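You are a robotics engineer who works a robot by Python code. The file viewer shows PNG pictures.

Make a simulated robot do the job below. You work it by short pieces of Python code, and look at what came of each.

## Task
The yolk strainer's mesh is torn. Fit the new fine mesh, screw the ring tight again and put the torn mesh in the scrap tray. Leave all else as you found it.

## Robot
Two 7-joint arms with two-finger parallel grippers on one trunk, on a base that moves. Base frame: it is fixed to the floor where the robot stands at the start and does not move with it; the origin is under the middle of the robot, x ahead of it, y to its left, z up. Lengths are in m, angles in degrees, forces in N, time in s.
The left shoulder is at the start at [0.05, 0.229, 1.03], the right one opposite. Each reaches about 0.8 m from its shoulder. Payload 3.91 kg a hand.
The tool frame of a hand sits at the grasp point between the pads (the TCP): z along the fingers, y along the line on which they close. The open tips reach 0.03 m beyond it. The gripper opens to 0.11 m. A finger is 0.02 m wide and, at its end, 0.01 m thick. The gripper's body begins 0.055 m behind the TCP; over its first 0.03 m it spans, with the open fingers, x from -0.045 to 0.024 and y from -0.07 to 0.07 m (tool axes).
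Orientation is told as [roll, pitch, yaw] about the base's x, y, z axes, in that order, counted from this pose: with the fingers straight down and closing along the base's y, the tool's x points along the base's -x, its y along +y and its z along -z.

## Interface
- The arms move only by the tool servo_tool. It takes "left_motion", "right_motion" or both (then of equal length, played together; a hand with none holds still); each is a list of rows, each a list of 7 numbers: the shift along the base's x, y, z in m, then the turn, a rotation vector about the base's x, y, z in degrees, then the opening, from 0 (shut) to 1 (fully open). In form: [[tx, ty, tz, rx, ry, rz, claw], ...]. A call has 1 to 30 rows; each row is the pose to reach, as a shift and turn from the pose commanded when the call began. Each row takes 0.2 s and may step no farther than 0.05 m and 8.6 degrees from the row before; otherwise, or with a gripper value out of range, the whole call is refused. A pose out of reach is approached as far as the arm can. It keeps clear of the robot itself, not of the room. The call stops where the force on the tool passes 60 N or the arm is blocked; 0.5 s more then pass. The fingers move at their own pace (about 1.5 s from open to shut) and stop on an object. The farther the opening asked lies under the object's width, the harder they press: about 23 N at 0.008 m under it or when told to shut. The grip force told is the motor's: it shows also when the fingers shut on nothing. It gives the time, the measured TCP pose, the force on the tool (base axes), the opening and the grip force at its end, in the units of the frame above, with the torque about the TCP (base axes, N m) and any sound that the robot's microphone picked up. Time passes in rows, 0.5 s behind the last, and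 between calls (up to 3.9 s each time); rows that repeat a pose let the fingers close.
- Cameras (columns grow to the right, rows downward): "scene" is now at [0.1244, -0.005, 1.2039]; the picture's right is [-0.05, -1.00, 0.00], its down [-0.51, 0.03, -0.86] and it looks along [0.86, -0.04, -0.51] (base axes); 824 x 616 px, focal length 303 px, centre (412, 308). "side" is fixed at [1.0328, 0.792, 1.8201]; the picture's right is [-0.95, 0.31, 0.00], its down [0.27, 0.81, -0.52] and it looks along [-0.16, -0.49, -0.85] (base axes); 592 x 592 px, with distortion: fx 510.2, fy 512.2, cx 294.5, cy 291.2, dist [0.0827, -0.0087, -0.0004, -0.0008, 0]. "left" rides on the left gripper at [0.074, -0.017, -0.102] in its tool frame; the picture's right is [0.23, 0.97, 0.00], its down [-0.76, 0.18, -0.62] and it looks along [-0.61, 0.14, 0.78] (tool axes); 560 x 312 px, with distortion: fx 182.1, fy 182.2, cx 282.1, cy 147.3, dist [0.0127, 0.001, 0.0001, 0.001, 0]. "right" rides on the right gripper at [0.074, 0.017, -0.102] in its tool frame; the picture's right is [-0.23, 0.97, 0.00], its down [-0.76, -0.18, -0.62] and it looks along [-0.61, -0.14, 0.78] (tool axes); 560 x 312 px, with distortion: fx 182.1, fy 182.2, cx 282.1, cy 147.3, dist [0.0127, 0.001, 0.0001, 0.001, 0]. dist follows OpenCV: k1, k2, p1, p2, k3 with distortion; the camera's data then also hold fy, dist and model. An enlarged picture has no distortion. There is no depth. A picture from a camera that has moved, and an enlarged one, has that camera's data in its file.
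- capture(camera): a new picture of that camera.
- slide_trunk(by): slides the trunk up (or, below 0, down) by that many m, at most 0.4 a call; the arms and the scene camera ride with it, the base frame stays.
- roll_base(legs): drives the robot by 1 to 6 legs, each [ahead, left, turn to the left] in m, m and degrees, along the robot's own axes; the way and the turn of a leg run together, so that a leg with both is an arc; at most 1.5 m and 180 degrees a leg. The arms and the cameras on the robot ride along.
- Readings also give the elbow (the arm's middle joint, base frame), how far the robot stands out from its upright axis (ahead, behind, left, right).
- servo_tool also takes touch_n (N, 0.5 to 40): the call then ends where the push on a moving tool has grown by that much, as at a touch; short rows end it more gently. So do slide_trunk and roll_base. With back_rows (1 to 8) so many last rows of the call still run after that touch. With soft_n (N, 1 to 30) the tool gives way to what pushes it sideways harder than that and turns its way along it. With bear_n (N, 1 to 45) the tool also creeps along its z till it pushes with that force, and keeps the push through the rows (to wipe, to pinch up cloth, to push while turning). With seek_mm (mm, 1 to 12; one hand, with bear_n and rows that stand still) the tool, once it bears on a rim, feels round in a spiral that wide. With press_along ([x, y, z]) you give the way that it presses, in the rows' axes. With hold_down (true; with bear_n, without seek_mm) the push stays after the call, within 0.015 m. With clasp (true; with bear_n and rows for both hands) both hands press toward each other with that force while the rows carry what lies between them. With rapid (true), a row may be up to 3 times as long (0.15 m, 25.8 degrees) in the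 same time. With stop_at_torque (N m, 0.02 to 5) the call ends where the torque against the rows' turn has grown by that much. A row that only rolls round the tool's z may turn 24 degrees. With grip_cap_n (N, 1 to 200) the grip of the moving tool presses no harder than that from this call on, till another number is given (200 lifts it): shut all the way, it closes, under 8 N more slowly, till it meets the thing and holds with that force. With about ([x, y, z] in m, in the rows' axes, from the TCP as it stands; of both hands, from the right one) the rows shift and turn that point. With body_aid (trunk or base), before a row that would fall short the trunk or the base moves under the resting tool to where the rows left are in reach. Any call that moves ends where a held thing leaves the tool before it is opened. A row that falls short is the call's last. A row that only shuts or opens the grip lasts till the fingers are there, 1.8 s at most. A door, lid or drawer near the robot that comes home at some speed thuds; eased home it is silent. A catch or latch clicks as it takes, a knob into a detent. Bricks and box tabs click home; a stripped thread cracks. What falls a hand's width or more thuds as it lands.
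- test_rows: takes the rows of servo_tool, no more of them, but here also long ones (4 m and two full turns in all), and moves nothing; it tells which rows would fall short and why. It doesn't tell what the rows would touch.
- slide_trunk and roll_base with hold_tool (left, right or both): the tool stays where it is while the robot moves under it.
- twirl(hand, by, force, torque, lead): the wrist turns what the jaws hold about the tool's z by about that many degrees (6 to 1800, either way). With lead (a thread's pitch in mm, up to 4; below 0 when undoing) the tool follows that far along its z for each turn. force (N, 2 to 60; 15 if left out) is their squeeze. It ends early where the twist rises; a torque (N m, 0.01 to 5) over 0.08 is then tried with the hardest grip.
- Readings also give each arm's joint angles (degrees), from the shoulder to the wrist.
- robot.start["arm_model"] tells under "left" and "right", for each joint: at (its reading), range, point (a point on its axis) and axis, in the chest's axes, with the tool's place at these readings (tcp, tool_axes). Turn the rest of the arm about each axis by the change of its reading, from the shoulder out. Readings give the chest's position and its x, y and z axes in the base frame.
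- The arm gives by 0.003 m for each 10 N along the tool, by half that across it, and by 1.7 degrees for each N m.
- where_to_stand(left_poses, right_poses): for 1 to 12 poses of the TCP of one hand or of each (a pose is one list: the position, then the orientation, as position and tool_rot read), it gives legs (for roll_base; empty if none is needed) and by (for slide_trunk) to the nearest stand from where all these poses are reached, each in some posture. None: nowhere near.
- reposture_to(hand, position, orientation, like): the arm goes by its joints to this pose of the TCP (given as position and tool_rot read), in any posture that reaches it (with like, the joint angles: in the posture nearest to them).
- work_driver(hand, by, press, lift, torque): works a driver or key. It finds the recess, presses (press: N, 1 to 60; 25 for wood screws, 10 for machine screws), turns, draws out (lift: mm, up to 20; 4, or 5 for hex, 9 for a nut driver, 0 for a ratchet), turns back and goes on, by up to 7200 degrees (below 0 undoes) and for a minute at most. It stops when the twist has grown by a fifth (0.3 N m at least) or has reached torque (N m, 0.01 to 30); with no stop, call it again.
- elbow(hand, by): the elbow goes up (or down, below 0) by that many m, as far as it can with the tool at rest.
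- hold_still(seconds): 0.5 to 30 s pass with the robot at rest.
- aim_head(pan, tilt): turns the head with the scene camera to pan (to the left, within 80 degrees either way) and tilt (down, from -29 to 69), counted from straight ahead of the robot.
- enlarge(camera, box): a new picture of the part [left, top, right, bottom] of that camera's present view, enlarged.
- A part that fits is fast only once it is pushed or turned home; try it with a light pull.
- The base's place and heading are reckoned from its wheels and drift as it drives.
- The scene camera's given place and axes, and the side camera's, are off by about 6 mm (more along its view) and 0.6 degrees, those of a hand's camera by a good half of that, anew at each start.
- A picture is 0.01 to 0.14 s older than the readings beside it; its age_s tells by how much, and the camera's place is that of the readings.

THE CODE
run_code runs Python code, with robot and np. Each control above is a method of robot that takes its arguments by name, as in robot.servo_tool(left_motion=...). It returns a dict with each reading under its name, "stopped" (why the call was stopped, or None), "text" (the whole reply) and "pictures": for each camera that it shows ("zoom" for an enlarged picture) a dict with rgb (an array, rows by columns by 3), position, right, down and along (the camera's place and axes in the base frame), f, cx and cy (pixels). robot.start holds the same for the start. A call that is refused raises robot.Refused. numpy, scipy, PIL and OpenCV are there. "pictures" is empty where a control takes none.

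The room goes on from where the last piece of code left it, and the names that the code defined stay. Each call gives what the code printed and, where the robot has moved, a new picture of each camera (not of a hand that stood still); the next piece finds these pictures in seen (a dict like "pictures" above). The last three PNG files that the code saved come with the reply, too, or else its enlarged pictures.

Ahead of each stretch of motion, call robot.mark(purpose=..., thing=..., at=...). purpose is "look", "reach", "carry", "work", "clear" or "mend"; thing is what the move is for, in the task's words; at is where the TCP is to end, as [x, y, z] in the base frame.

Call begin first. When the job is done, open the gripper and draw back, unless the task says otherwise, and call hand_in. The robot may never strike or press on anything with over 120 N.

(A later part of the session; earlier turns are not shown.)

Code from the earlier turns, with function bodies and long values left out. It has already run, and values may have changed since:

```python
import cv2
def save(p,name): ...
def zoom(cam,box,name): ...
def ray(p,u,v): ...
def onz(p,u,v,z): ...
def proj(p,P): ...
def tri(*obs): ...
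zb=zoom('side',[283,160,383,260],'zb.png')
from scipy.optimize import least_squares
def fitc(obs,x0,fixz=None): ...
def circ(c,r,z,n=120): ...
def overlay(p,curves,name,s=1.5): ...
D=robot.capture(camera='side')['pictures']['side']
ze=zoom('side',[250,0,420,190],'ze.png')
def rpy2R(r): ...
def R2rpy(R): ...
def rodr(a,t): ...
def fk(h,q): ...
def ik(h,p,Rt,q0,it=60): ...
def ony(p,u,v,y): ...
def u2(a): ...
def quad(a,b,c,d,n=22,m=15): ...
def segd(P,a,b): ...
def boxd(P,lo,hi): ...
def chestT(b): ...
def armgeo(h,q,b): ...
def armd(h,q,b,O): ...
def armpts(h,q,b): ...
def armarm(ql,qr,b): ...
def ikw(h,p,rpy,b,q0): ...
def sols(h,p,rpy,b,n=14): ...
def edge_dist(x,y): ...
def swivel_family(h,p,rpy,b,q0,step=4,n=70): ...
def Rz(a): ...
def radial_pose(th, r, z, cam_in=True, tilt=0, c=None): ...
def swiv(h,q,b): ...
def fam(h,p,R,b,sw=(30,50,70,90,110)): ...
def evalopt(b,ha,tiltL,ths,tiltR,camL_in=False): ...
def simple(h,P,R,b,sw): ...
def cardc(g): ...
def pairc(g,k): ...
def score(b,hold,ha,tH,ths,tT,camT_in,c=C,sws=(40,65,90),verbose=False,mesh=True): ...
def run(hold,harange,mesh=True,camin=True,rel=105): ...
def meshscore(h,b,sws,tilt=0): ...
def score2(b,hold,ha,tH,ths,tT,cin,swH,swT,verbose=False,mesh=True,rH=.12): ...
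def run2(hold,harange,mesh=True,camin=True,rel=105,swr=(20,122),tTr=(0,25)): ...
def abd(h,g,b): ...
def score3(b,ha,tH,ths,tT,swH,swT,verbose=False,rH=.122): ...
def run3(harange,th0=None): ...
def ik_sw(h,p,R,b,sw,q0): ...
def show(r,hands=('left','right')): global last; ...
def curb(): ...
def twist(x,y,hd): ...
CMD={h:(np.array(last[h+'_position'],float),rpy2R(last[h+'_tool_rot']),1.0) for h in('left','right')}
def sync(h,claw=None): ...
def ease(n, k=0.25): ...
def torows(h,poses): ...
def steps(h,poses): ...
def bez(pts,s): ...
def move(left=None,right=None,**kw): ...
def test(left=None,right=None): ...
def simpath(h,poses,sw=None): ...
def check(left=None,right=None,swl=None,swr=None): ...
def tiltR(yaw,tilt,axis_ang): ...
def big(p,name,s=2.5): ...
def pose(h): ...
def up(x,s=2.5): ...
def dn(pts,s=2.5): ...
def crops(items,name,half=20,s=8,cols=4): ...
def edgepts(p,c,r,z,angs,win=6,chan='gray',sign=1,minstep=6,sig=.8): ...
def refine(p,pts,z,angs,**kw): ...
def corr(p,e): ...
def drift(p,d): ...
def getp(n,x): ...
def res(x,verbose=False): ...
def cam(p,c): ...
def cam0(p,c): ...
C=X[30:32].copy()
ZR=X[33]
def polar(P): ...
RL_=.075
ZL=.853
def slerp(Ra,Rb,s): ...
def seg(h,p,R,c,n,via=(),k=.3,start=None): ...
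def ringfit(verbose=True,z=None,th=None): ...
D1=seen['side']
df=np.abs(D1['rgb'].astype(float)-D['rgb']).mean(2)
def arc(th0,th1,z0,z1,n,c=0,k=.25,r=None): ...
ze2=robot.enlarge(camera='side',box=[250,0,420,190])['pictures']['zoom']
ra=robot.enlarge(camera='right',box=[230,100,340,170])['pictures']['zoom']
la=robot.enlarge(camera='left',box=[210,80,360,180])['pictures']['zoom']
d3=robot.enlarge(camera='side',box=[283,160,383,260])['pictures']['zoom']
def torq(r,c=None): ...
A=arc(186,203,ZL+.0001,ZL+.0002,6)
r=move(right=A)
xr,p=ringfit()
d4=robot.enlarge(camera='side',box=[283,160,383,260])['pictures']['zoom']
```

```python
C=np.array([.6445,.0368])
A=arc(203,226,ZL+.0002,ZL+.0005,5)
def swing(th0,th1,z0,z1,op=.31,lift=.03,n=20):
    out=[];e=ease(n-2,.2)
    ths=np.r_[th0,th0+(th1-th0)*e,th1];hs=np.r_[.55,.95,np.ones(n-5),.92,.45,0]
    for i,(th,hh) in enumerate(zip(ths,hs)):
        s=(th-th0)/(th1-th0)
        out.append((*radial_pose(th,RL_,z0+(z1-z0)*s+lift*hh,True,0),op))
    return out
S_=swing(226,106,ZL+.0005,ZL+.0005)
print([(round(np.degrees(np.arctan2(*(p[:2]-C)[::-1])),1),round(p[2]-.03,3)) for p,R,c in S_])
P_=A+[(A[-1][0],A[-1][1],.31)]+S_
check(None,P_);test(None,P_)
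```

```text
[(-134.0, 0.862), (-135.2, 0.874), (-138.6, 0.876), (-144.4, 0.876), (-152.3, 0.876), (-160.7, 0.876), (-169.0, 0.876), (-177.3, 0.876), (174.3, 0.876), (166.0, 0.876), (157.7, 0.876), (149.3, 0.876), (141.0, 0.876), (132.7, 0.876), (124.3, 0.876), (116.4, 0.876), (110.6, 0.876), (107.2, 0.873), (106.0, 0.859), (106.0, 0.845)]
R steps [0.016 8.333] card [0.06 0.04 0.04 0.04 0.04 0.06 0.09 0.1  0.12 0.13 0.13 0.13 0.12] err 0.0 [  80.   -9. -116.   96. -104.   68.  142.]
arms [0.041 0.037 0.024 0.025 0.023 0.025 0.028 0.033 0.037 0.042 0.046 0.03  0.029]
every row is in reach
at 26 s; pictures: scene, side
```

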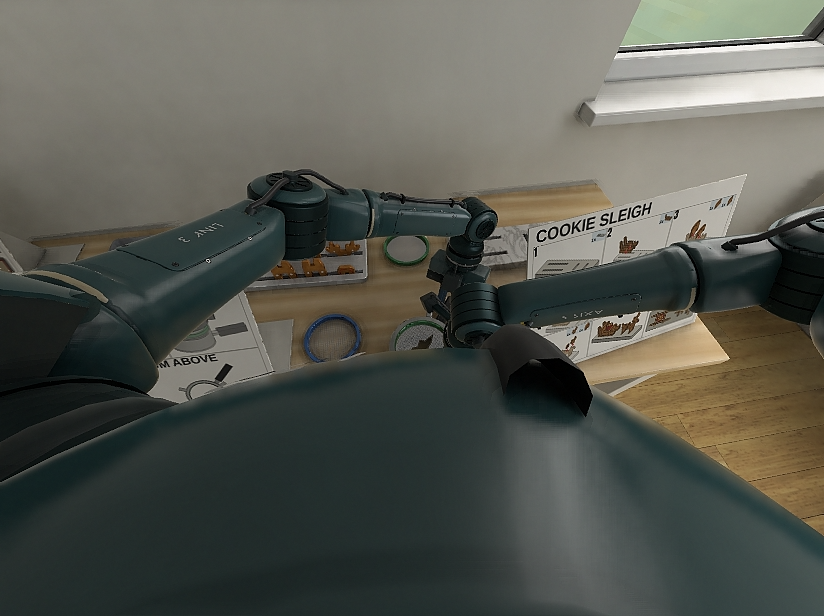

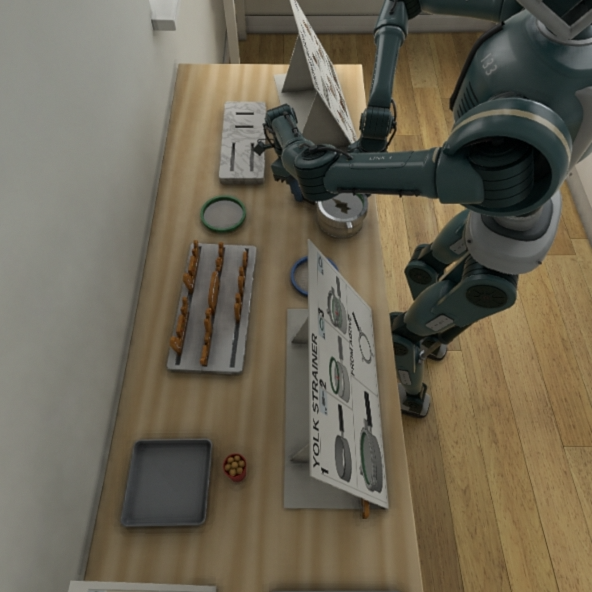

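```python
robot.mark(purpose='work',thing='ring',at=A[-1][0].tolist())
r=move(right=A+[(A[-1][0],A[-1][1],.31)]);torq(r)
x226,p=ringfit()
robot.mark(purpose='reach',thing='next lug of the ring',at=S_[-1][0].tolist())
r=move(right=S_);torq(r)
x106,p=ringfit();overlay(p,[circ(x106,.053,x106[2])],'o1.png',1.5)
```

```text
t 28.1 stopped: None | base [0.352, 0.2118, -41.7] chest [0.3543, 0.2143, 1.2508]
  left [0.7193, -0.0685, 0.8391] [-0.2, -17.8, 125.9] F [0.1, 0.3, 0.3] T [-0.06, -0.04, -0.06] gap 0.0217 23.0 q [67.8, 4.5, -98.5, 54.2, 88.7, -83.0, -141.5] sw 89
  right [0.5925, -0.0163, 0.8754] [0.5, -0.1, -134.2] F [-0.1, 0.1, 0.4] T [0.02, -0.03, 0.01] gap 0.0343 0.1 q [82.9, 12.5, -118.4, 105.8, -106.5, 63.8, 11.3] sw 104
  >> right joints allow a turn about the tool's z of: [200.0, -180.0] | stops so far: 1
  torque about the ring axis (L,R) [-0.03, -0.0]
ring [0.6449 0.038  0.8695] 44 rms 4e-05
t 32.5 stopped: None | base [0.352, 0.2118, -41.7] chest [0.3551, 0.2151, 1.2465]
  left [0.7193, -0.0687, 0.8392] [-0.1, -17.7, 125.9] F [-0.4, 2.3, 0.1] T [-0.02, -0.02, -0.05] gap 0.0217 22.9 q [68.0, 4.7, -98.4, 54.7, 88.8, -83.2, -141.1] sw 89
  right [0.6243, 0.1104, 0.8743] [0.2, 0.1, 106.2] F [0.5, -0.1, -0.8] T [-0.02, -0.03, -0.03] gap 0.0343 0.2 q [67.2, -4.5, -105.1, 95.9, -114.3, 80.3, 137.4] sw 81
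  >> right joints allow a turn about the tool's z of: [60.0, -310.0] | stops so far: 1
  torque about the ring axis (L,R) [0.08, -0.06]
ring [0.6436 0.0365 0.8701] 43 rms 0.0003
at 33 s; pictures: scene, right, side, o1.png
```

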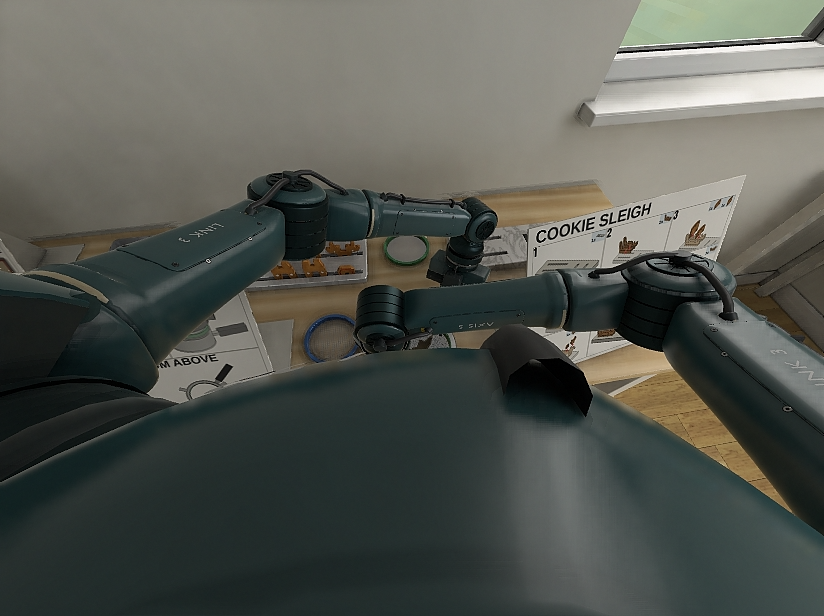

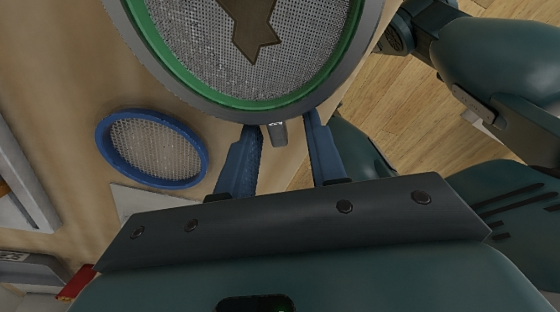

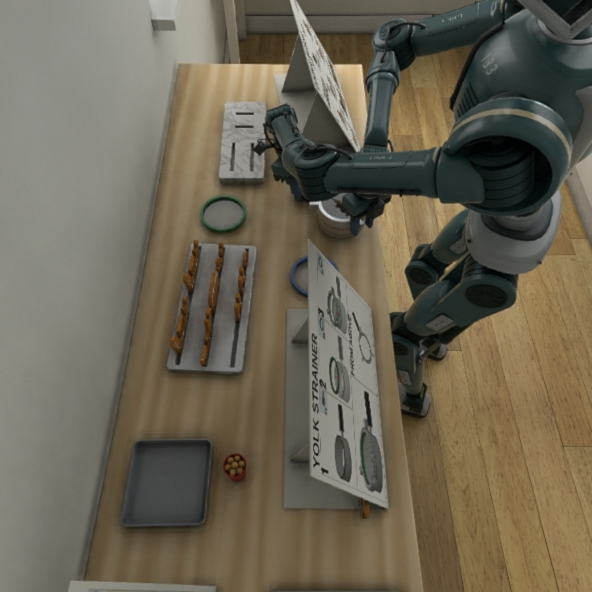

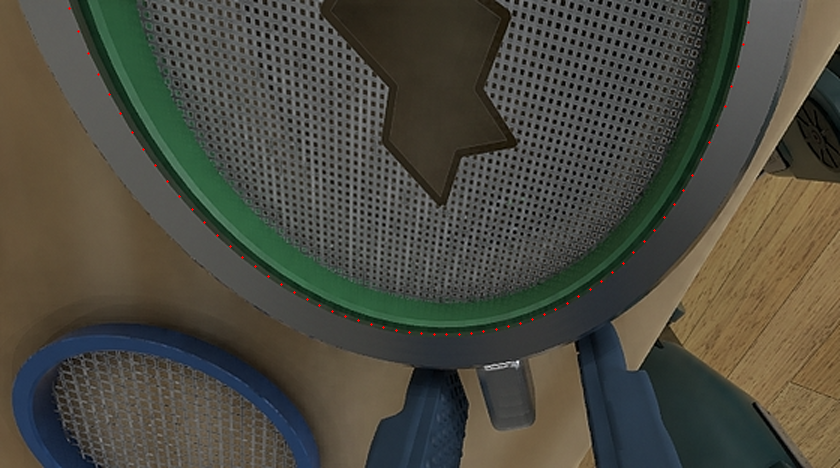

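```python
C=np.array([.6445,.037]);zc_=ZL+.0005;turned=55.2
p0,R0_,_=CMD['right']
A=arc(106,226,zc_,zc_+.0013,18,k=.2)
robot.mark(purpose='work',thing='ring',at=A[-1][0].tolist())
r=move(right=[(p0,R0_,0)]+A+[A[-1]]*2);torq(r);zc_+=.0013;turned+=120
x,p=ringfit();overlay(p,[circ(x,.053,x[2])],'o1.png',1.5)
d4=robot.enlarge(camera='side',box=[283,160,383,260])['pictures']['zoom'];save(np.hstack([zb['rgb'],d4['rgb']]),'c3.png')
```

```text
t 37.5 stopped: None | base [0.352, 0.2118, -41.7] chest [0.3551, 0.215, 1.2465]
  left [0.7194, -0.0685, 0.8392] [0.0, -17.7, 125.5] F [0.6, 2.2, 1.1] T [-0.13, 0.14, -0.18] gap 0.0217 22.7 q [68.4, 4.7, -99.2, 54.7, 89.7, -82.8, -141.6] sw 90
  right [0.5907, -0.0185, 0.8758] [-0.1, -0.1, -134.0] F [-2.5, -2.4, -2.4] T [0.01, -0.02, -0.15] gap 0.0114 22.6 q [86.6, 11.2, -121.6, 106.2, -103.6, 60.4, 11.8] sw 109
   left_mean force [1.28, 2.21, 0.43]
   right_mean force [-1.02, -2.19, -2.61]
  >> right joints allow a turn about the tool's z of: [200.0, -180.0] | stops so far: 1
  torque about the ring axis (L,R) [0.12, -0.09]
ring [0.645  0.0362 0.8693] 44 rms 0.00034
at 38 s; pictures: scene, right, side, o1.png, c3.png
```

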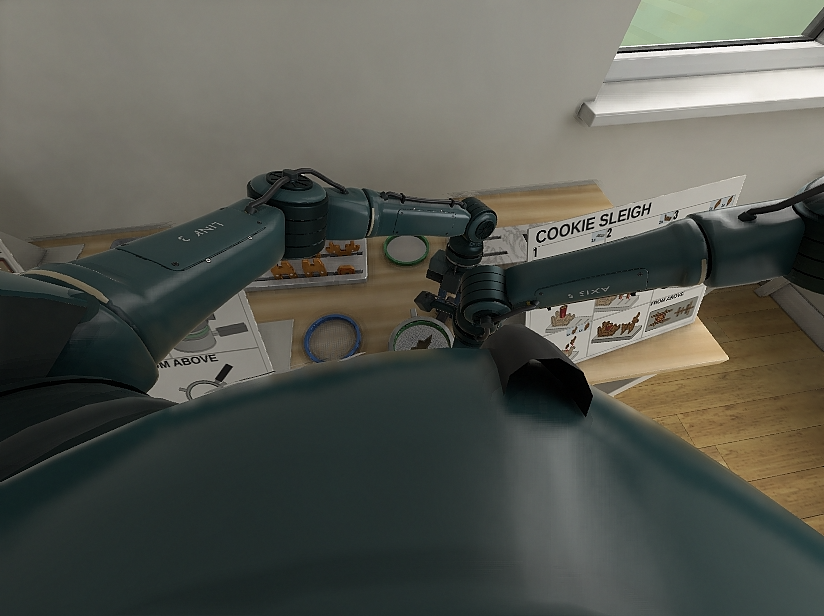

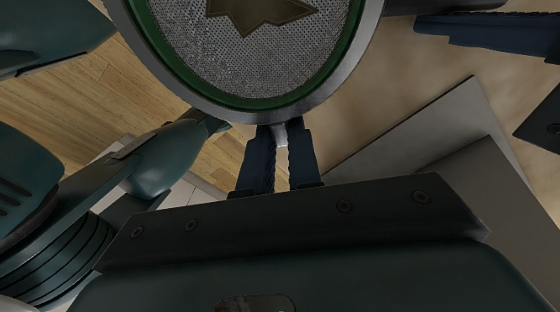

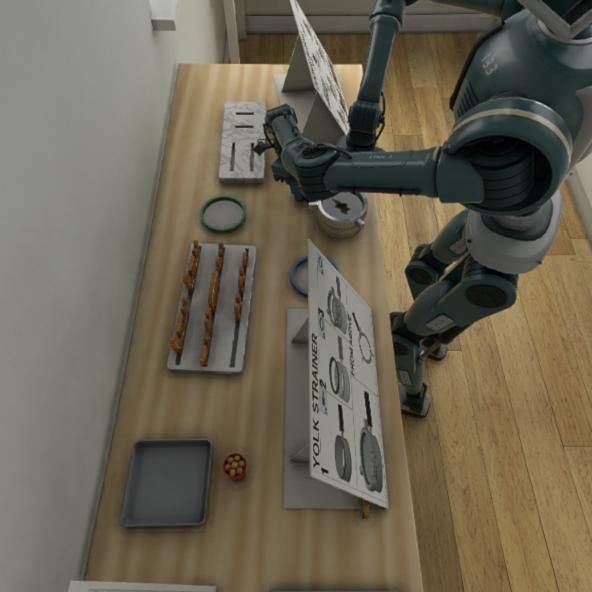

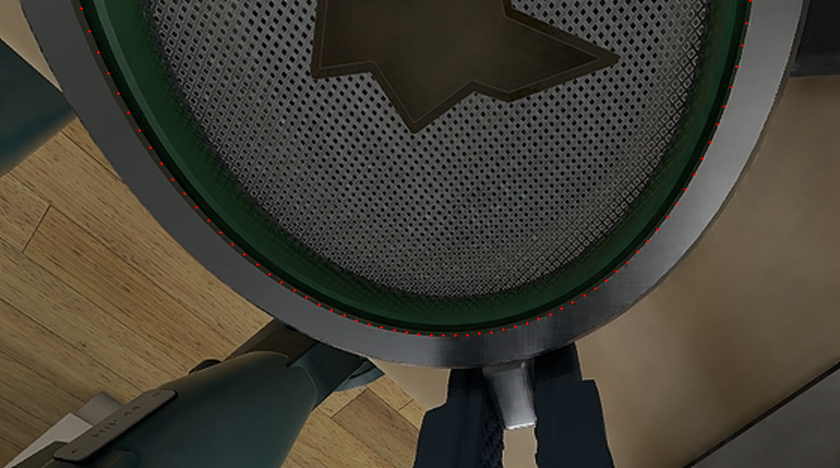

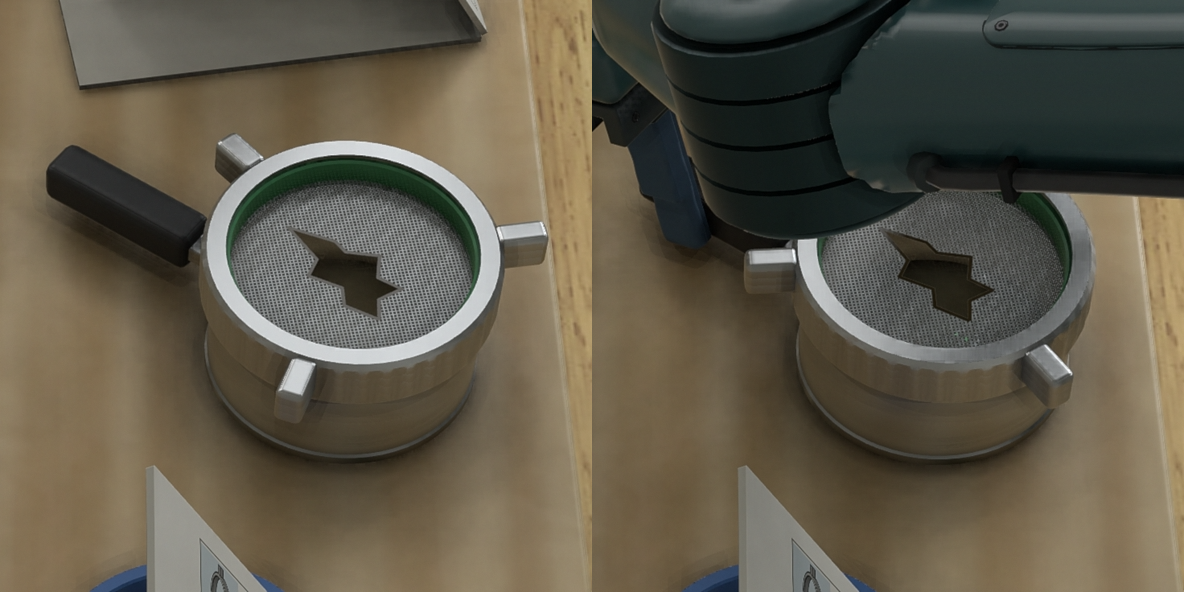

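```python
def sidefit(verbose=True):
    p=cam(robot.enlarge(camera='side',box=[298,170,383,255])['pictures']['zoom'],'side')
    E1=edgepts(p,C,.053,ZR+.002,range(10,170,4),win=8,chan='red',minstep=6)
    E2=edgepts(p,C,.0595,.801,range(20,125,4),win=6,chan='gray',minstep=1.5)
    a,_=fitc([(p,E1)],[*C,.053,0],fixz=ZR);b_,_=fitc([(p,E2)],[*C,.06,0],fixz=.801)
    if verbose: print('side: ring',a[:3],len(E1),'foot',b_[:3],len(E2))
    return a,b_,p
def cycle(th0,th1,dz,pre=True):
    global zc_,turned
    p0,R0_,_=CMD['right']
    S_=swing(th1,th0,zc_,zc_)
    robot.mark(purpose='reach',thing='next lug of the ring',at=S_[-1][0].tolist())
    r=move(right=[(p0,R0_,.31)]+S_+[(S_[-1][0],S_[-1][1],0)]);torq(r)
    if r['stopped'] or abs(r['right_finger_gap']-.0115)>.002: print('GRIP?');return r
    A=arc(th0,th1,zc_,zc_+dz,18,k=.2)
    robot.mark(purpose='work',thing='ring',at=A[-1][0].tolist())
    r=move(right=A+[A[-1]]*2);torq(r);zc_+=dz;turned+=th1-th0;print('turned',turned)
    return r
zc_-=.0003
r=cycle(106,226,.0012)
x,p=ringfit();a,b_,ps=sidefit();save(ps,'c3.png')
```

```text
t 43.3 stopped: None | base [0.352, 0.2118, -41.7] chest [0.3539, 0.2144, 1.2474]
  left [0.7194, -0.0687, 0.8392] [-0.2, -17.7, 125.9] F [1.5, 0.3, 1.2] T [-0.12, -0.01, -0.08] gap 0.0217 22.6 q [68.4, 4.6, -99.3, 54.5, 89.5, -82.7, -141.3] sw 90
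  right [0.6243, 0.1094, 0.8762] [0.2, 0.1, 106.1] F [0.2, -0.7, -0.4] T [0.0, 0.01, -0.08] gap 0.0114 22.6 q [70.7, -5.5, -108.1, 95.7, -111.2, 76.9, 138.8] sw 86
  >> right joints allow a turn about the tool's z of: [60.0, -310.0] | stops so far: 1
  torque about the ring axis (L,R) [0.1, -0.08]
t 47.4 stopped: None | base [0.352, 0.2118, -41.7] chest [0.3539, 0.2149, 1.2496]
  left [0.7196, -0.0676, 0.8382] [0.0, -17.8, 125.5] F [2.2, 1.6, 0.9] T [-0.05, -0.03, -0.21] gap 0.0217 23.0 q [68.2, 4.7, -99.2, 54.4, 89.6, -82.6, -141.7] sw 90
  right [0.5912, -0.0166, 0.8767] [-0.3, 0.0, -133.9] F [-2.4, -3.0, -1.1] T [-0.02, 0.0, -0.13] gap 0.0114 22.7 q [88.0, 10.1, -123.3, 105.9, -102.2, 58.4, 11.9] sw 111
   left_mean force [1.66, 1.69, 1.03]
   right_mean force [-1.35, -2.08, -1.98]
  >> right joints allow a turn about the tool's z of: [200.0, -180.0] | stops so far: 1
  torque about the ring axis (L,R) [0.09, -0.09]
turned 295.2
ring [0.6462 0.0371 0.8697] 42 rms 0.00054
side: ring [0.644  0.0352 0.0531] 40 foot [0.6459 0.0383 0.0596] 26
at 47 s; pictures: scene, side, c3.png
```

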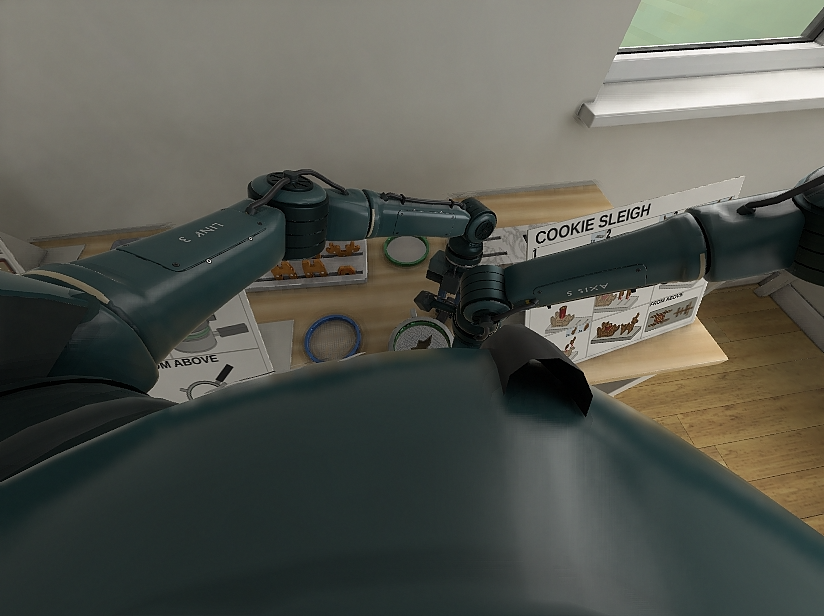

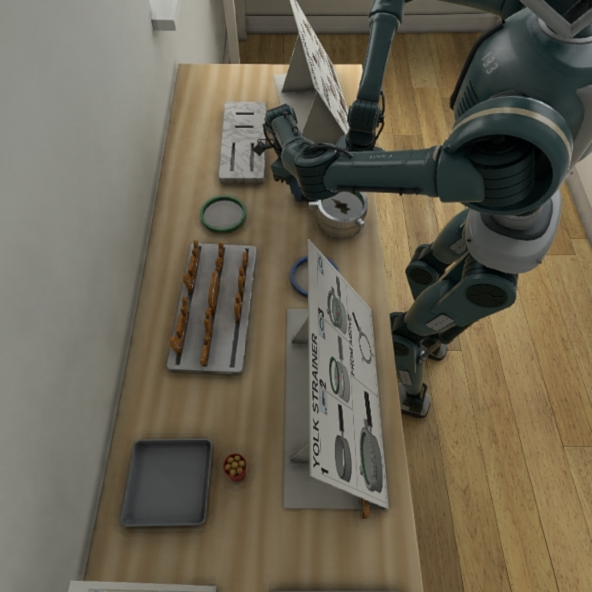

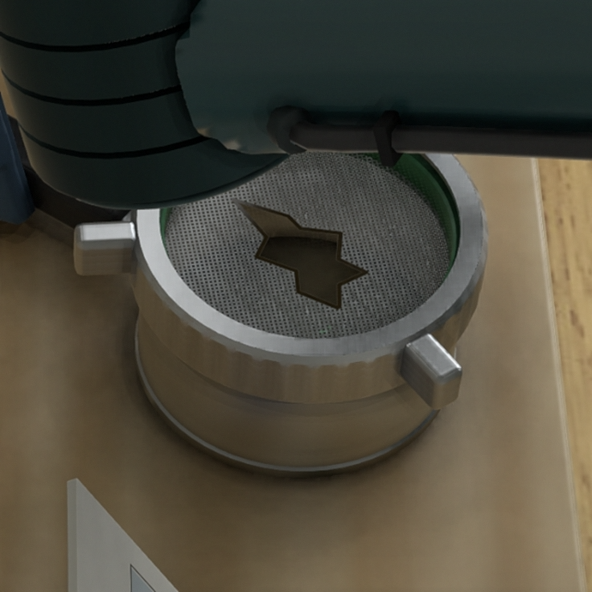

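```python
def rise(p,lab=''):
    E1=edgepts(p,C,.053,ZR+.002,range(10,170,4),win=10,chan='red',minstep=6)
    E2=edgepts(p,C,.0595,.801,range(20,125,4),win=6,chan='gray',minstep=1.5)
    def f(x): return [np.linalg.norm(onz(p,u,v,x[2])[:2]-x[:2])-.053 for u,v in E1]+[np.linalg.norm(onz(p,u,v,.801)[:2]-x[:2])-.0596 for u,v in E2]
    s=least_squares(f,[*C,ZR],loss='soft_l1',f_scale=.0002);print(lab,'centre, ring top',s.x);return s.x
rise(cam(zb,'side'),'start');rise(cam(d4,'side'),'175');rise(ps,'295')
r=cycle(106,226,.0014)
a,b_,ps=sidefit();rise(ps);save(ps,'c3.png')
```

```text
start centre, ring top [0.6444 0.0372 0.8694]
175 centre, ring top [0.6453 0.0381 0.8713]
295 centre, ring top [0.6458 0.0387 0.873 ]
t 53.2 stopped: None | base [0.352, 0.2118, -41.7] chest [0.3533, 0.2149, 1.2473]
  left [0.7193, -0.0678, 0.8383] [-0.1, -17.7, 126.0] F [0.1, 0.6, 1.8] T [-0.05, -0.03, -0.02] gap 0.0217 22.8 q [68.4, 4.7, -99.2, 54.7, 89.6, -82.6, -141.1] sw 90
  right [0.623, 0.1096, 0.8767] [-0.1, 0.1, 106.0] F [0.7, -1.3, -0.4] T [0.03, -0.01, -0.03] gap 0.0114 23.0 q [74.6, -6.5, -111.1, 96.6, -108.4, 73.4, 140.7] sw 91
  >> right joints allow a turn about the tool's z of: [60.0, -310.0] | stops so far: 1
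  torque about the ring axis (L,R) [0.04, -0.05]
t 57.3 stopped: None | base [0.352, 0.2118, -41.7] chest [0.3544, 0.2149, 1.2534]
  left [0.7194, -0.0674, 0.8382] [0.0, -17.7, 125.8] F [0.0, 2.0, 0.5] T [-0.02, -0.05, -0.08] gap 0.0217 22.7 q [67.9, 4.3, -99.4, 53.7, 89.4, -82.3, -141.8] sw 90
  right [0.5912, -0.0185, 0.8793] [0.0, -0.2, -134.0] F [0.3, -1.4, -1.1] T [-0.04, -0.01, -0.11] gap 0.0114 22.9 q [90.4, 8.1, -126.5, 105.9, -100.8, 55.2, 13.2] sw 115
   left_mean force [0.9, 1.83, 0.68]
   right_mean force [0.13, -0.55, -0.31]
  >> right joints allow a turn about the tool's z of: [200.0, -180.0] | stops so far: 1
  torque about the ring axis (L,R) [0.15, -0.07]
turned 415.2
side: ring [0.6429 0.0349 0.0529] 40 foot [0.6453 0.0366 0.0606] 23
 centre, ring top [0.6446 0.0377 0.8725]
at 57 s; pictures: scene, side, c3.png
```

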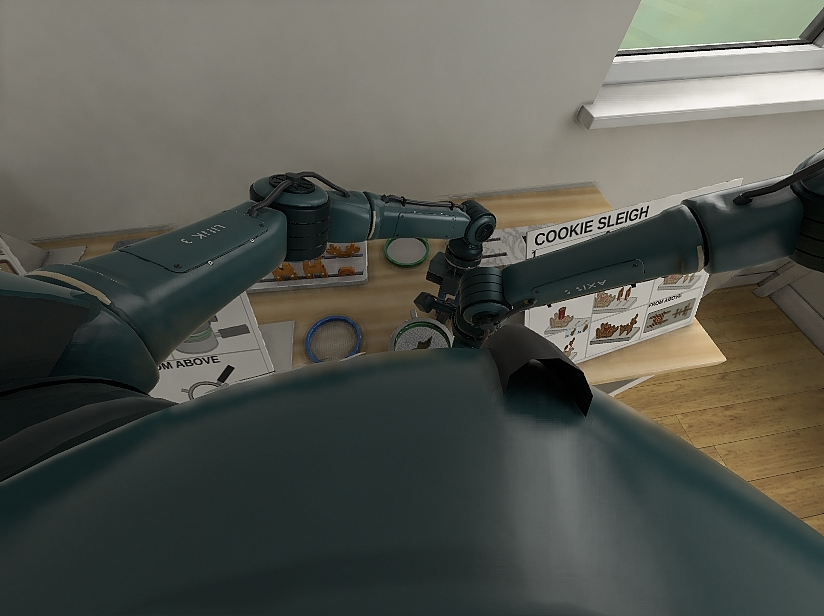

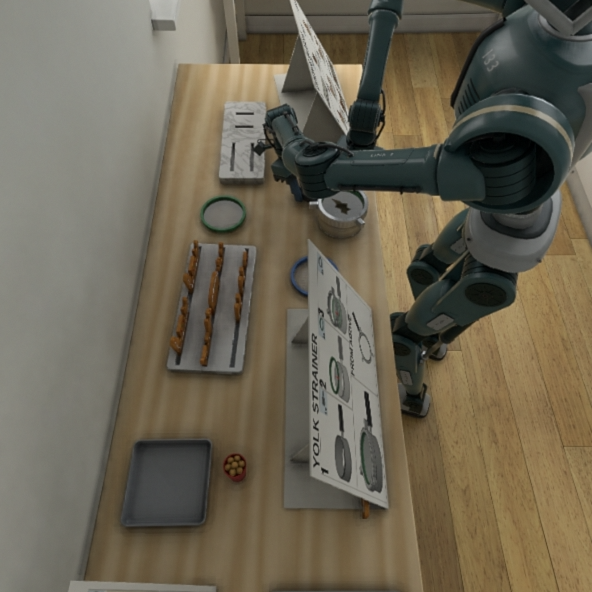

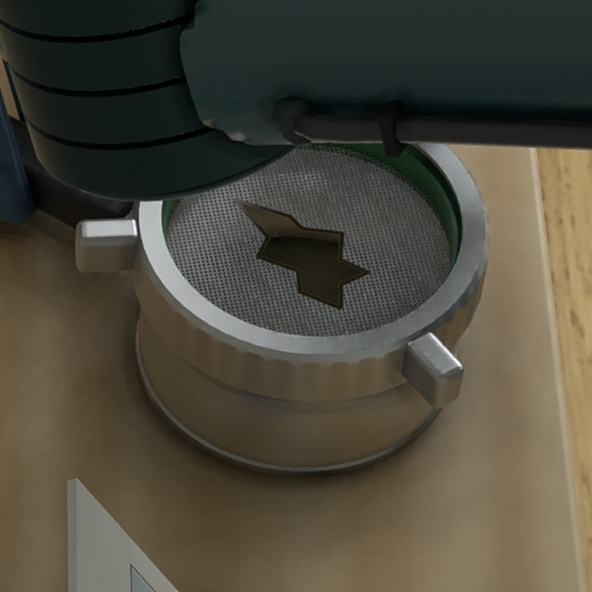

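```python
p0,R0_,_=CMD['right'];Rfree=(p0.copy(),R0_.copy())
robot.mark(purpose='carry',thing='ring',at=(p0+[0,0,.004]).tolist())
r=move(right=[(p0+[0,0,d],R0_,0) for d in(.0015,.003,.004,.004,.004)]);torq(r)
a,b_,ps2=sidefit();rise(ps2);save(np.hstack([ps['rgb'],ps2['rgb']]),'c3.png')
```

```text
t 58.4 stopped: None | base [0.352, 0.2118, -41.7] chest [0.3545, 0.2146, 1.2534]
  left [0.7192, -0.0675, 0.8384] [0.4, -18.1, 125.6] F [-1.1, 2.3, 2.0] T [-0.08, 0.26, -0.07] gap 0.0217 22.6 q [67.8, 4.4, -99.1, 53.6, 89.7, -82.3, -142.2] sw 89
  right [0.5923, -0.0187, 0.8791] [-0.3, -0.7, -134.2] F [1.3, -1.5, -5.8] T [-0.11, 0.19, -0.12] gap 0.0114 23.3 q [90.6, 7.9, -126.3, 105.7, -100.1, 55.7, 12.9] sw 115
   left_mean force [-0.39, 1.7, 1.0]
   right_mean force [0.45, -2.04, -6.04]
  >> right joints allow a turn about the tool's z of: [200.0, -180.0] | stops so far: 1
  torque about the ring axis (L,R) [0.02, 0.01]
side: ring [0.6428 0.034  0.0532] 40 foot [0.6438 0.0354 0.0621] 26
 centre, ring top [0.6448 0.0381 0.8738]
at 58 s; pictures: scene, side, c3.png
```

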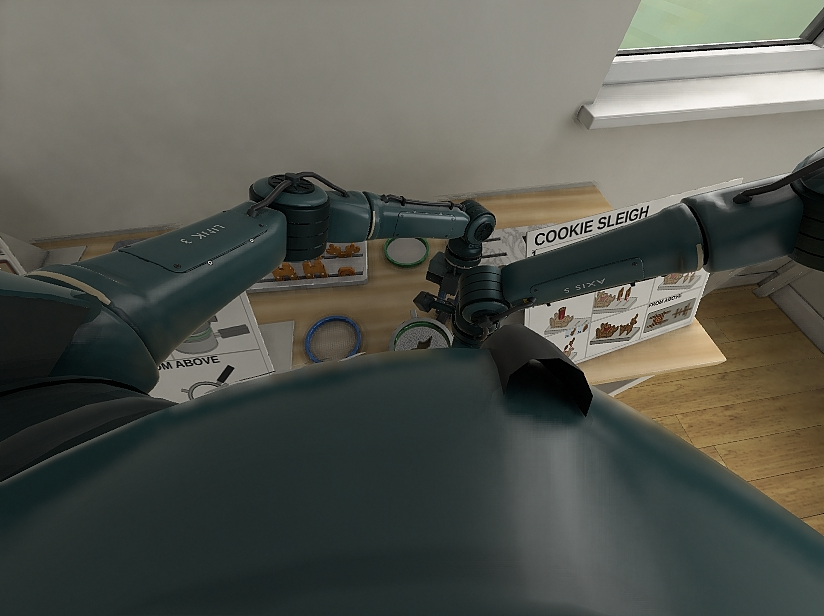

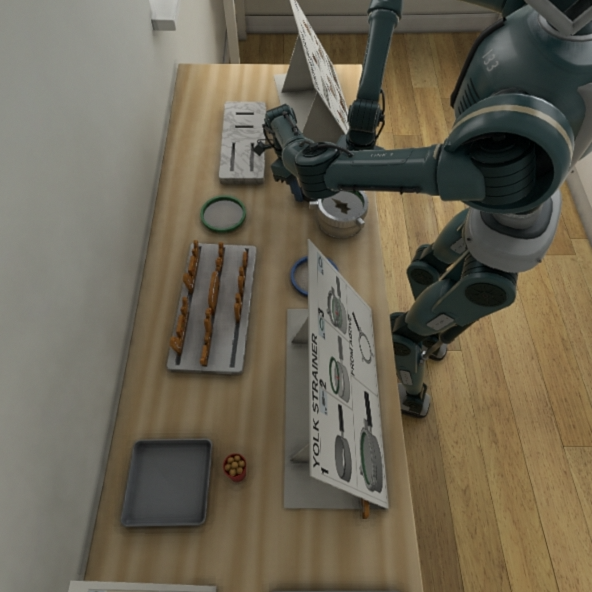

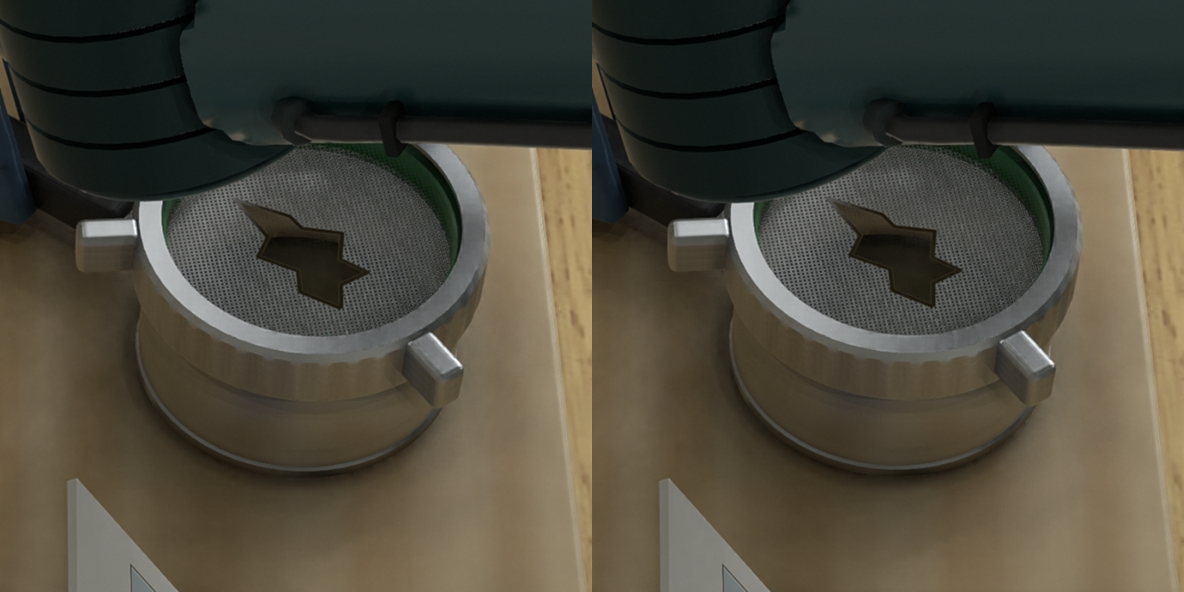

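```python
def cycle(th0,th1,dz,pull=0):
    global zc_,turned
    p0,R0_=radial_pose(th1,RL_,zc_,True,0)
    S_=swing(th1,th0,zc_,zc_)
    robot.mark(purpose='reach',thing='next lug of the ring',at=S_[-1][0].tolist())
    pre=[(p0,R0_,0)] if np.linalg.norm(CMD['right'][0]-p0)>.001 else []
    r=move(right=pre+[(p0,R0_,.31)]+S_+[(S_[-1][0],S_[-1][1],0)]);torq(r)
    if r['stopped'] or abs(r['right_finger_gap']-.0115)>.002: print('GRIP?');return r
    A=arc(th0,th1,zc_,zc_+dz+pull,18,k=.2)
    robot.mark(purpose='work',thing='ring',at=A[-1][0].tolist())
    r=move(right=A+[A[-1]]*2);torq(r);zc_+=dz;turned+=th1-th0;print('turned',turned,'cmd z',CMD['right'][0][2])
    return r
r=cycle(106,226,.0012,.002)
a,b_,ps=sidefit();rise(ps);save(np.hstack([ps2['rgb'],ps['rgb']]),'c3.png')
```

```text
t 64.3 stopped: None | base [0.352, 0.2118, -41.7] chest [0.3536, 0.2144, 1.2546]
  left [0.7194, -0.0678, 0.8382] [-0.1, -17.8, 125.9] F [0.1, 1.3, 1.2] T [-0.21, -0.12, -0.05] gap 0.0217 23.4 q [67.8, 4.2, -99.4, 53.4, 89.4, -82.2, -141.8] sw 90
  right [0.6222, 0.1086, 0.8766] [0.1, -0.1, 105.9] F [1.1, -0.5, 0.6] T [0.12, 0.07, 0.04] gap 0.0114 22.8 q [76.8, -7.7, -114.1, 95.8, -106.1, 69.8, 141.2] sw 96
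  >> right joints allow a turn about the tool's z of: [60.0, -310.0] | stops so far: 1
  torque about the ring axis (L,R) [0.06, -0.03]
t 68.5 stopped: None | base [0.352, 0.2118, -41.7] chest [0.3538, 0.2156, 1.2581]
  left [0.7199, -0.0675, 0.8379] [0.1, -18.1, 125.6] F [1.1, 2.6, 0.5] T [-0.01, 0.13, -0.17] gap 0.0217 23.2 q [67.3, 3.9, -99.4, 52.4, 89.5, -81.9, -142.8] sw 89
  right [0.5918, -0.0162, 0.8794] [-0.3, -0.1, -134.2] F [0.2, -2.0, -3.7] T [-0.07, 0.11, -0.19] gap 0.0114 22.5 q [92.3, 6.2, -129.3, 105.3, -99.1, 51.9, 13.7] sw 119
   left_mean force [0.8, 2.04, 0.74]
   right_mean force [0.11, -1.95, -3.9]
  >> right joints allow a turn about the tool's z of: [160.0, -180.0] | stops so far: 1
  torque about the ring axis (L,R) [0.07, -0.08]
turned 535.2 cmd z 0.8822999999999999
side: ring [0.6433 0.0333 0.0533] 40 foot [0.6458 0.039  0.0588] 25
 centre, ring top [0.6457 0.0381 0.8744]
at 68 s; pictures: scene, side, c3.png
```

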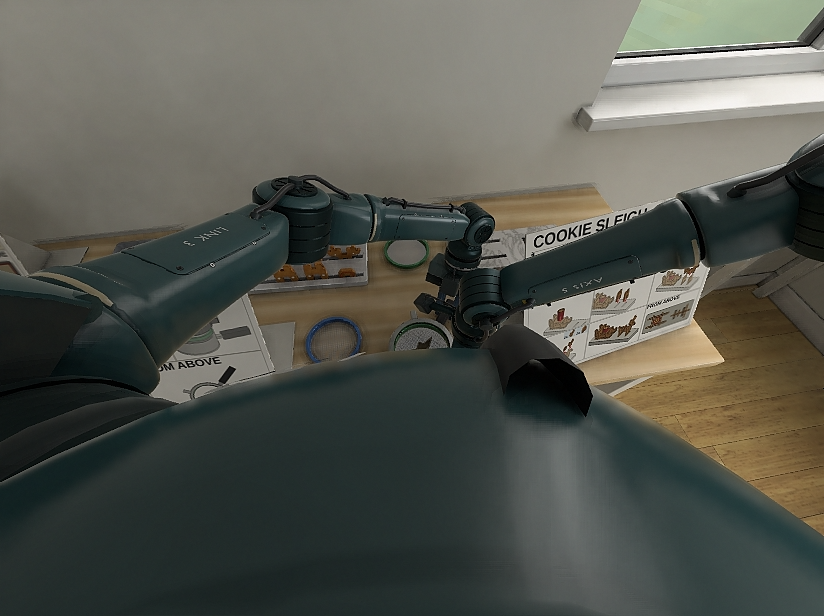

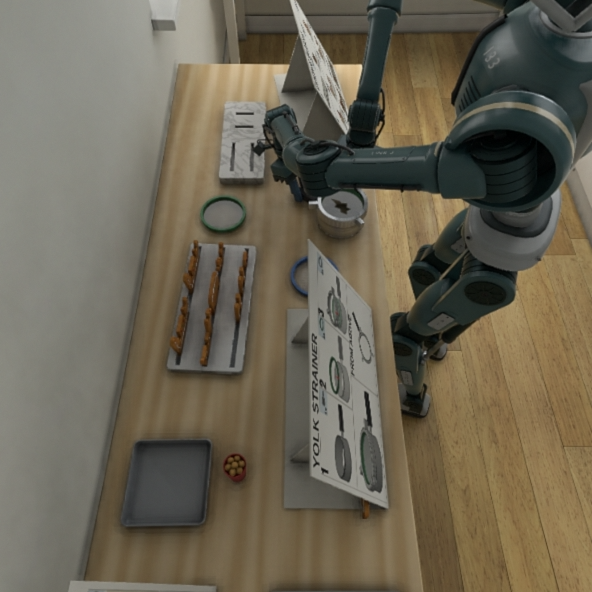

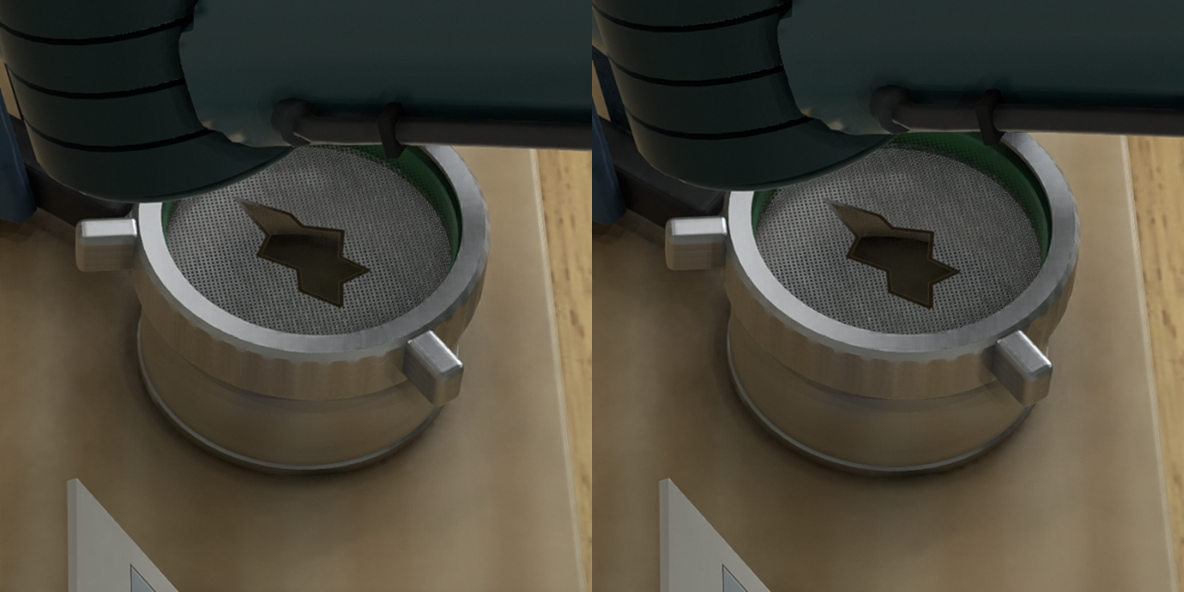

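```python
zc_-=.0005
r=cycle(106,226,.001,.002)
a,b_,ps2=sidefit();rise(ps2);save(np.hstack([ps['rgb'],ps2['rgb']]),'c3.png')
```

```text
t 74.3 stopped: None | base [0.352, 0.2118, -41.7] chest [0.3537, 0.2157, 1.2584]
  left [0.7196, -0.0686, 0.8373] [-0.1, -17.6, 126.0] F [0.4, -0.9, 0.2] T [-0.13, -0.02, -0.03] gap 0.0217 23.2 q [67.2, 3.9, -99.2, 52.6, 89.0, -81.8, -142.2] sw 89
  right [0.6231, 0.1086, 0.8801] [0.1, 0.1, 105.8] F [0.2, 0.4, 0.5] T [0.01, -0.01, 0.06] gap 0.0114 23.3 q [79.6, -9.3, -116.9, 95.4, -103.7, 66.6, 142.2] sw 100
  >> right joints allow a turn about the tool's z of: [30.0, -310.0] | stops so far: 1
  torque about the ring axis (L,R) [-0.06, 0.04]
t 78.4 stopped: None | base [0.352, 0.2118, -41.7] chest [0.3538, 0.2157, 1.2576]
  left [0.7192, -0.0659, 0.8381] [-0.1, -17.7, 125.6] F [0.2, 1.5, -1.1] T [-0.06, -0.04, -0.22] gap 0.0217 22.7 q [67.5, 3.9, -99.6, 52.8, 89.3, -81.8, -142.4] sw 90
  right [0.5922, -0.016, 0.8821] [-0.1, -0.2, -134.3] F [0.0, -1.5, -1.0] T [-0.1, 0.04, -0.12] gap 0.0114 22.7 q [92.6, 6.1, -129.1, 105.6, -98.8, 52.1, 14.0] sw 119
   left_mean force [0.64, 2.01, 0.15]
   right_mean force [0.23, -1.76, -1.47]
  >> right joints allow a turn about the tool's z of: [160.0, -180.0] | stops so far: 1
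  torque about the ring axis (L,R) [-0.0, -0.02]
turned 655.2 cmd z 0.8827999999999999
side: ring [0.643  0.033  0.0532] 40 foot [0.6458 0.0394 0.059 ] 23
 centre, ring top [0.6458 0.0386 0.8757]
at 78 s; pictures: scene, side, c3.png
```

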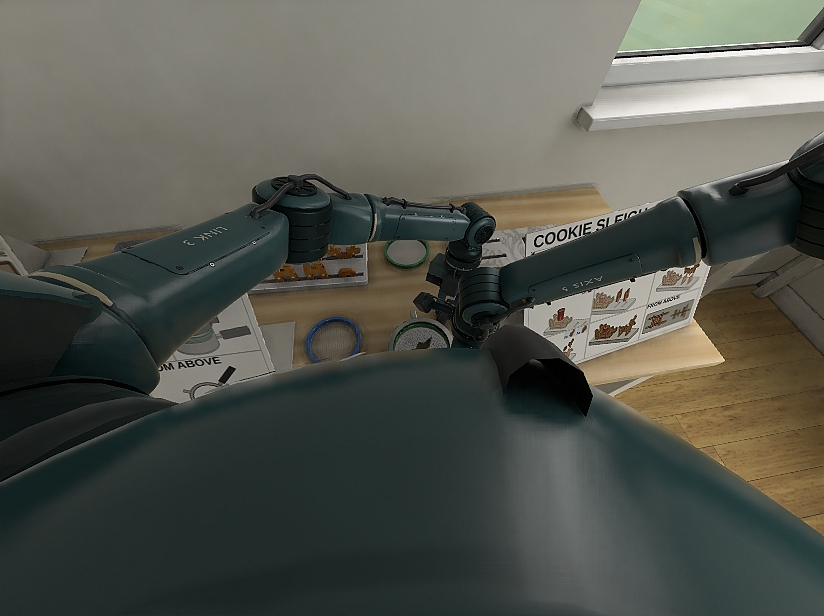

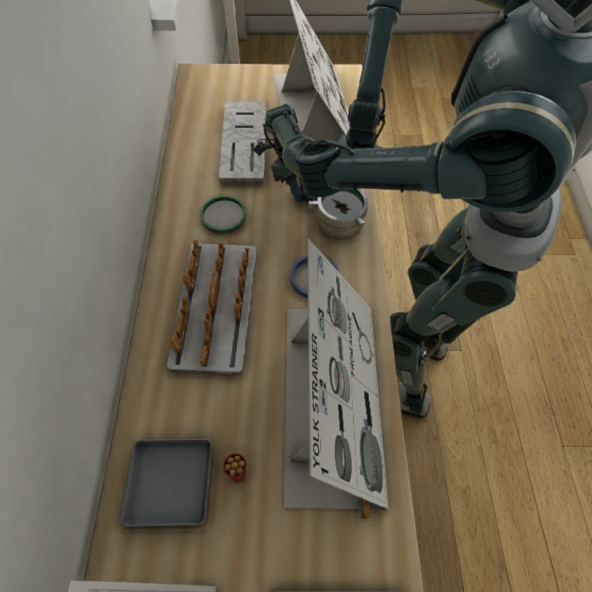

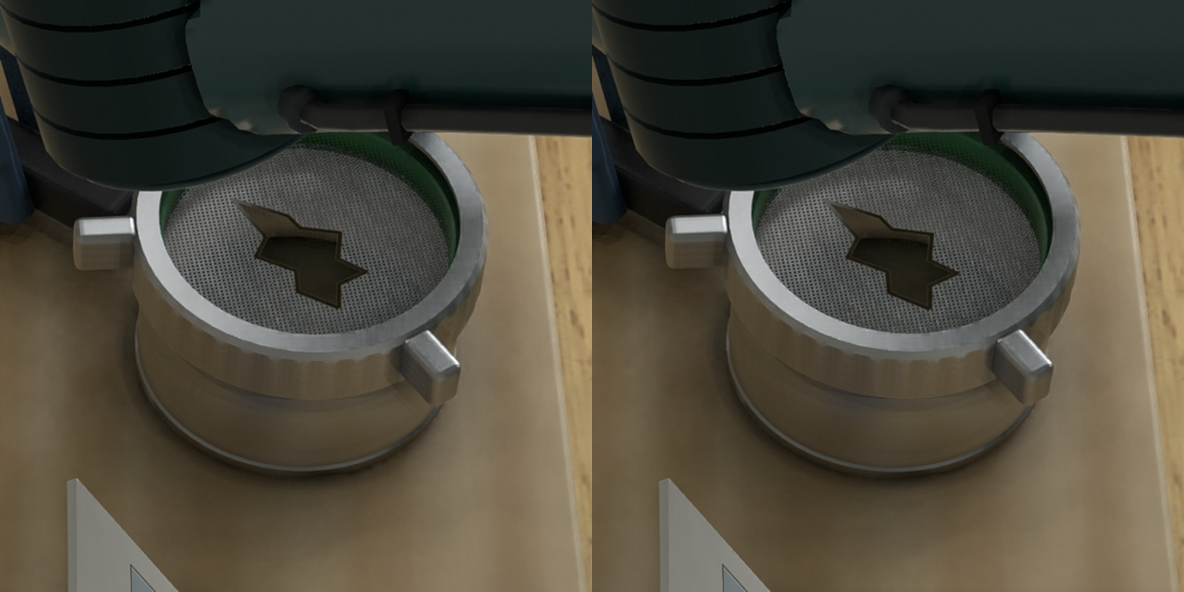

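```python
p0,R0_,_=CMD['right'];Rfree=(p0.copy(),R0_.copy())
robot.mark(purpose='carry',thing='ring',at=(p0+[0,0,.004]).tolist())
r=move(right=[(p0+[0,0,d],R0_,0) for d in(.0015,.003,.004,.004,.004)]);torq(r)
a,b_,ps=sidefit();rise(ps);save(np.hstack([ps2['rgb'],ps['rgb']]),'c3.png')
```

```text
t 79.5 stopped: None | base [0.352, 0.2118, -41.7] chest [0.3538, 0.2157, 1.2577]
  left [0.7191, -0.0661, 0.8381] [-0.2, -17.6, 125.7] F [0.1, 1.0, -0.2] T [-0.05, -0.09, -0.09] gap 0.0217 23.3 q [67.4, 3.9, -99.6, 52.8, 89.3, -81.8, -142.2] sw 90
  right [0.5913, -0.0167, 0.8853] [-0.2, -0.1, -134.3] F [0.2, -0.1, -1.3] T [-0.1, 0.03, -0.04] gap 0.0114 22.9 q [93.1, 6.4, -128.8, 106.1, -98.5, 52.3, 13.9] sw 119
   left_mean force [0.69, 0.89, -0.22]
   right_mean force [0.34, -1.53, -1.25]
  >> right joints allow a turn about the tool's z of: [160.0, -180.0] | stops so far: 1
  torque about the ring axis (L,R) [0.05, 0.06]
side: ring [0.6665 0.0091 0.0859] 12 foot [0.6457 0.0386 0.0592] 24
 centre, ring top [0.6454 0.0384 0.8789]
at 80 s; pictures: scene, right, side, c3.png
```

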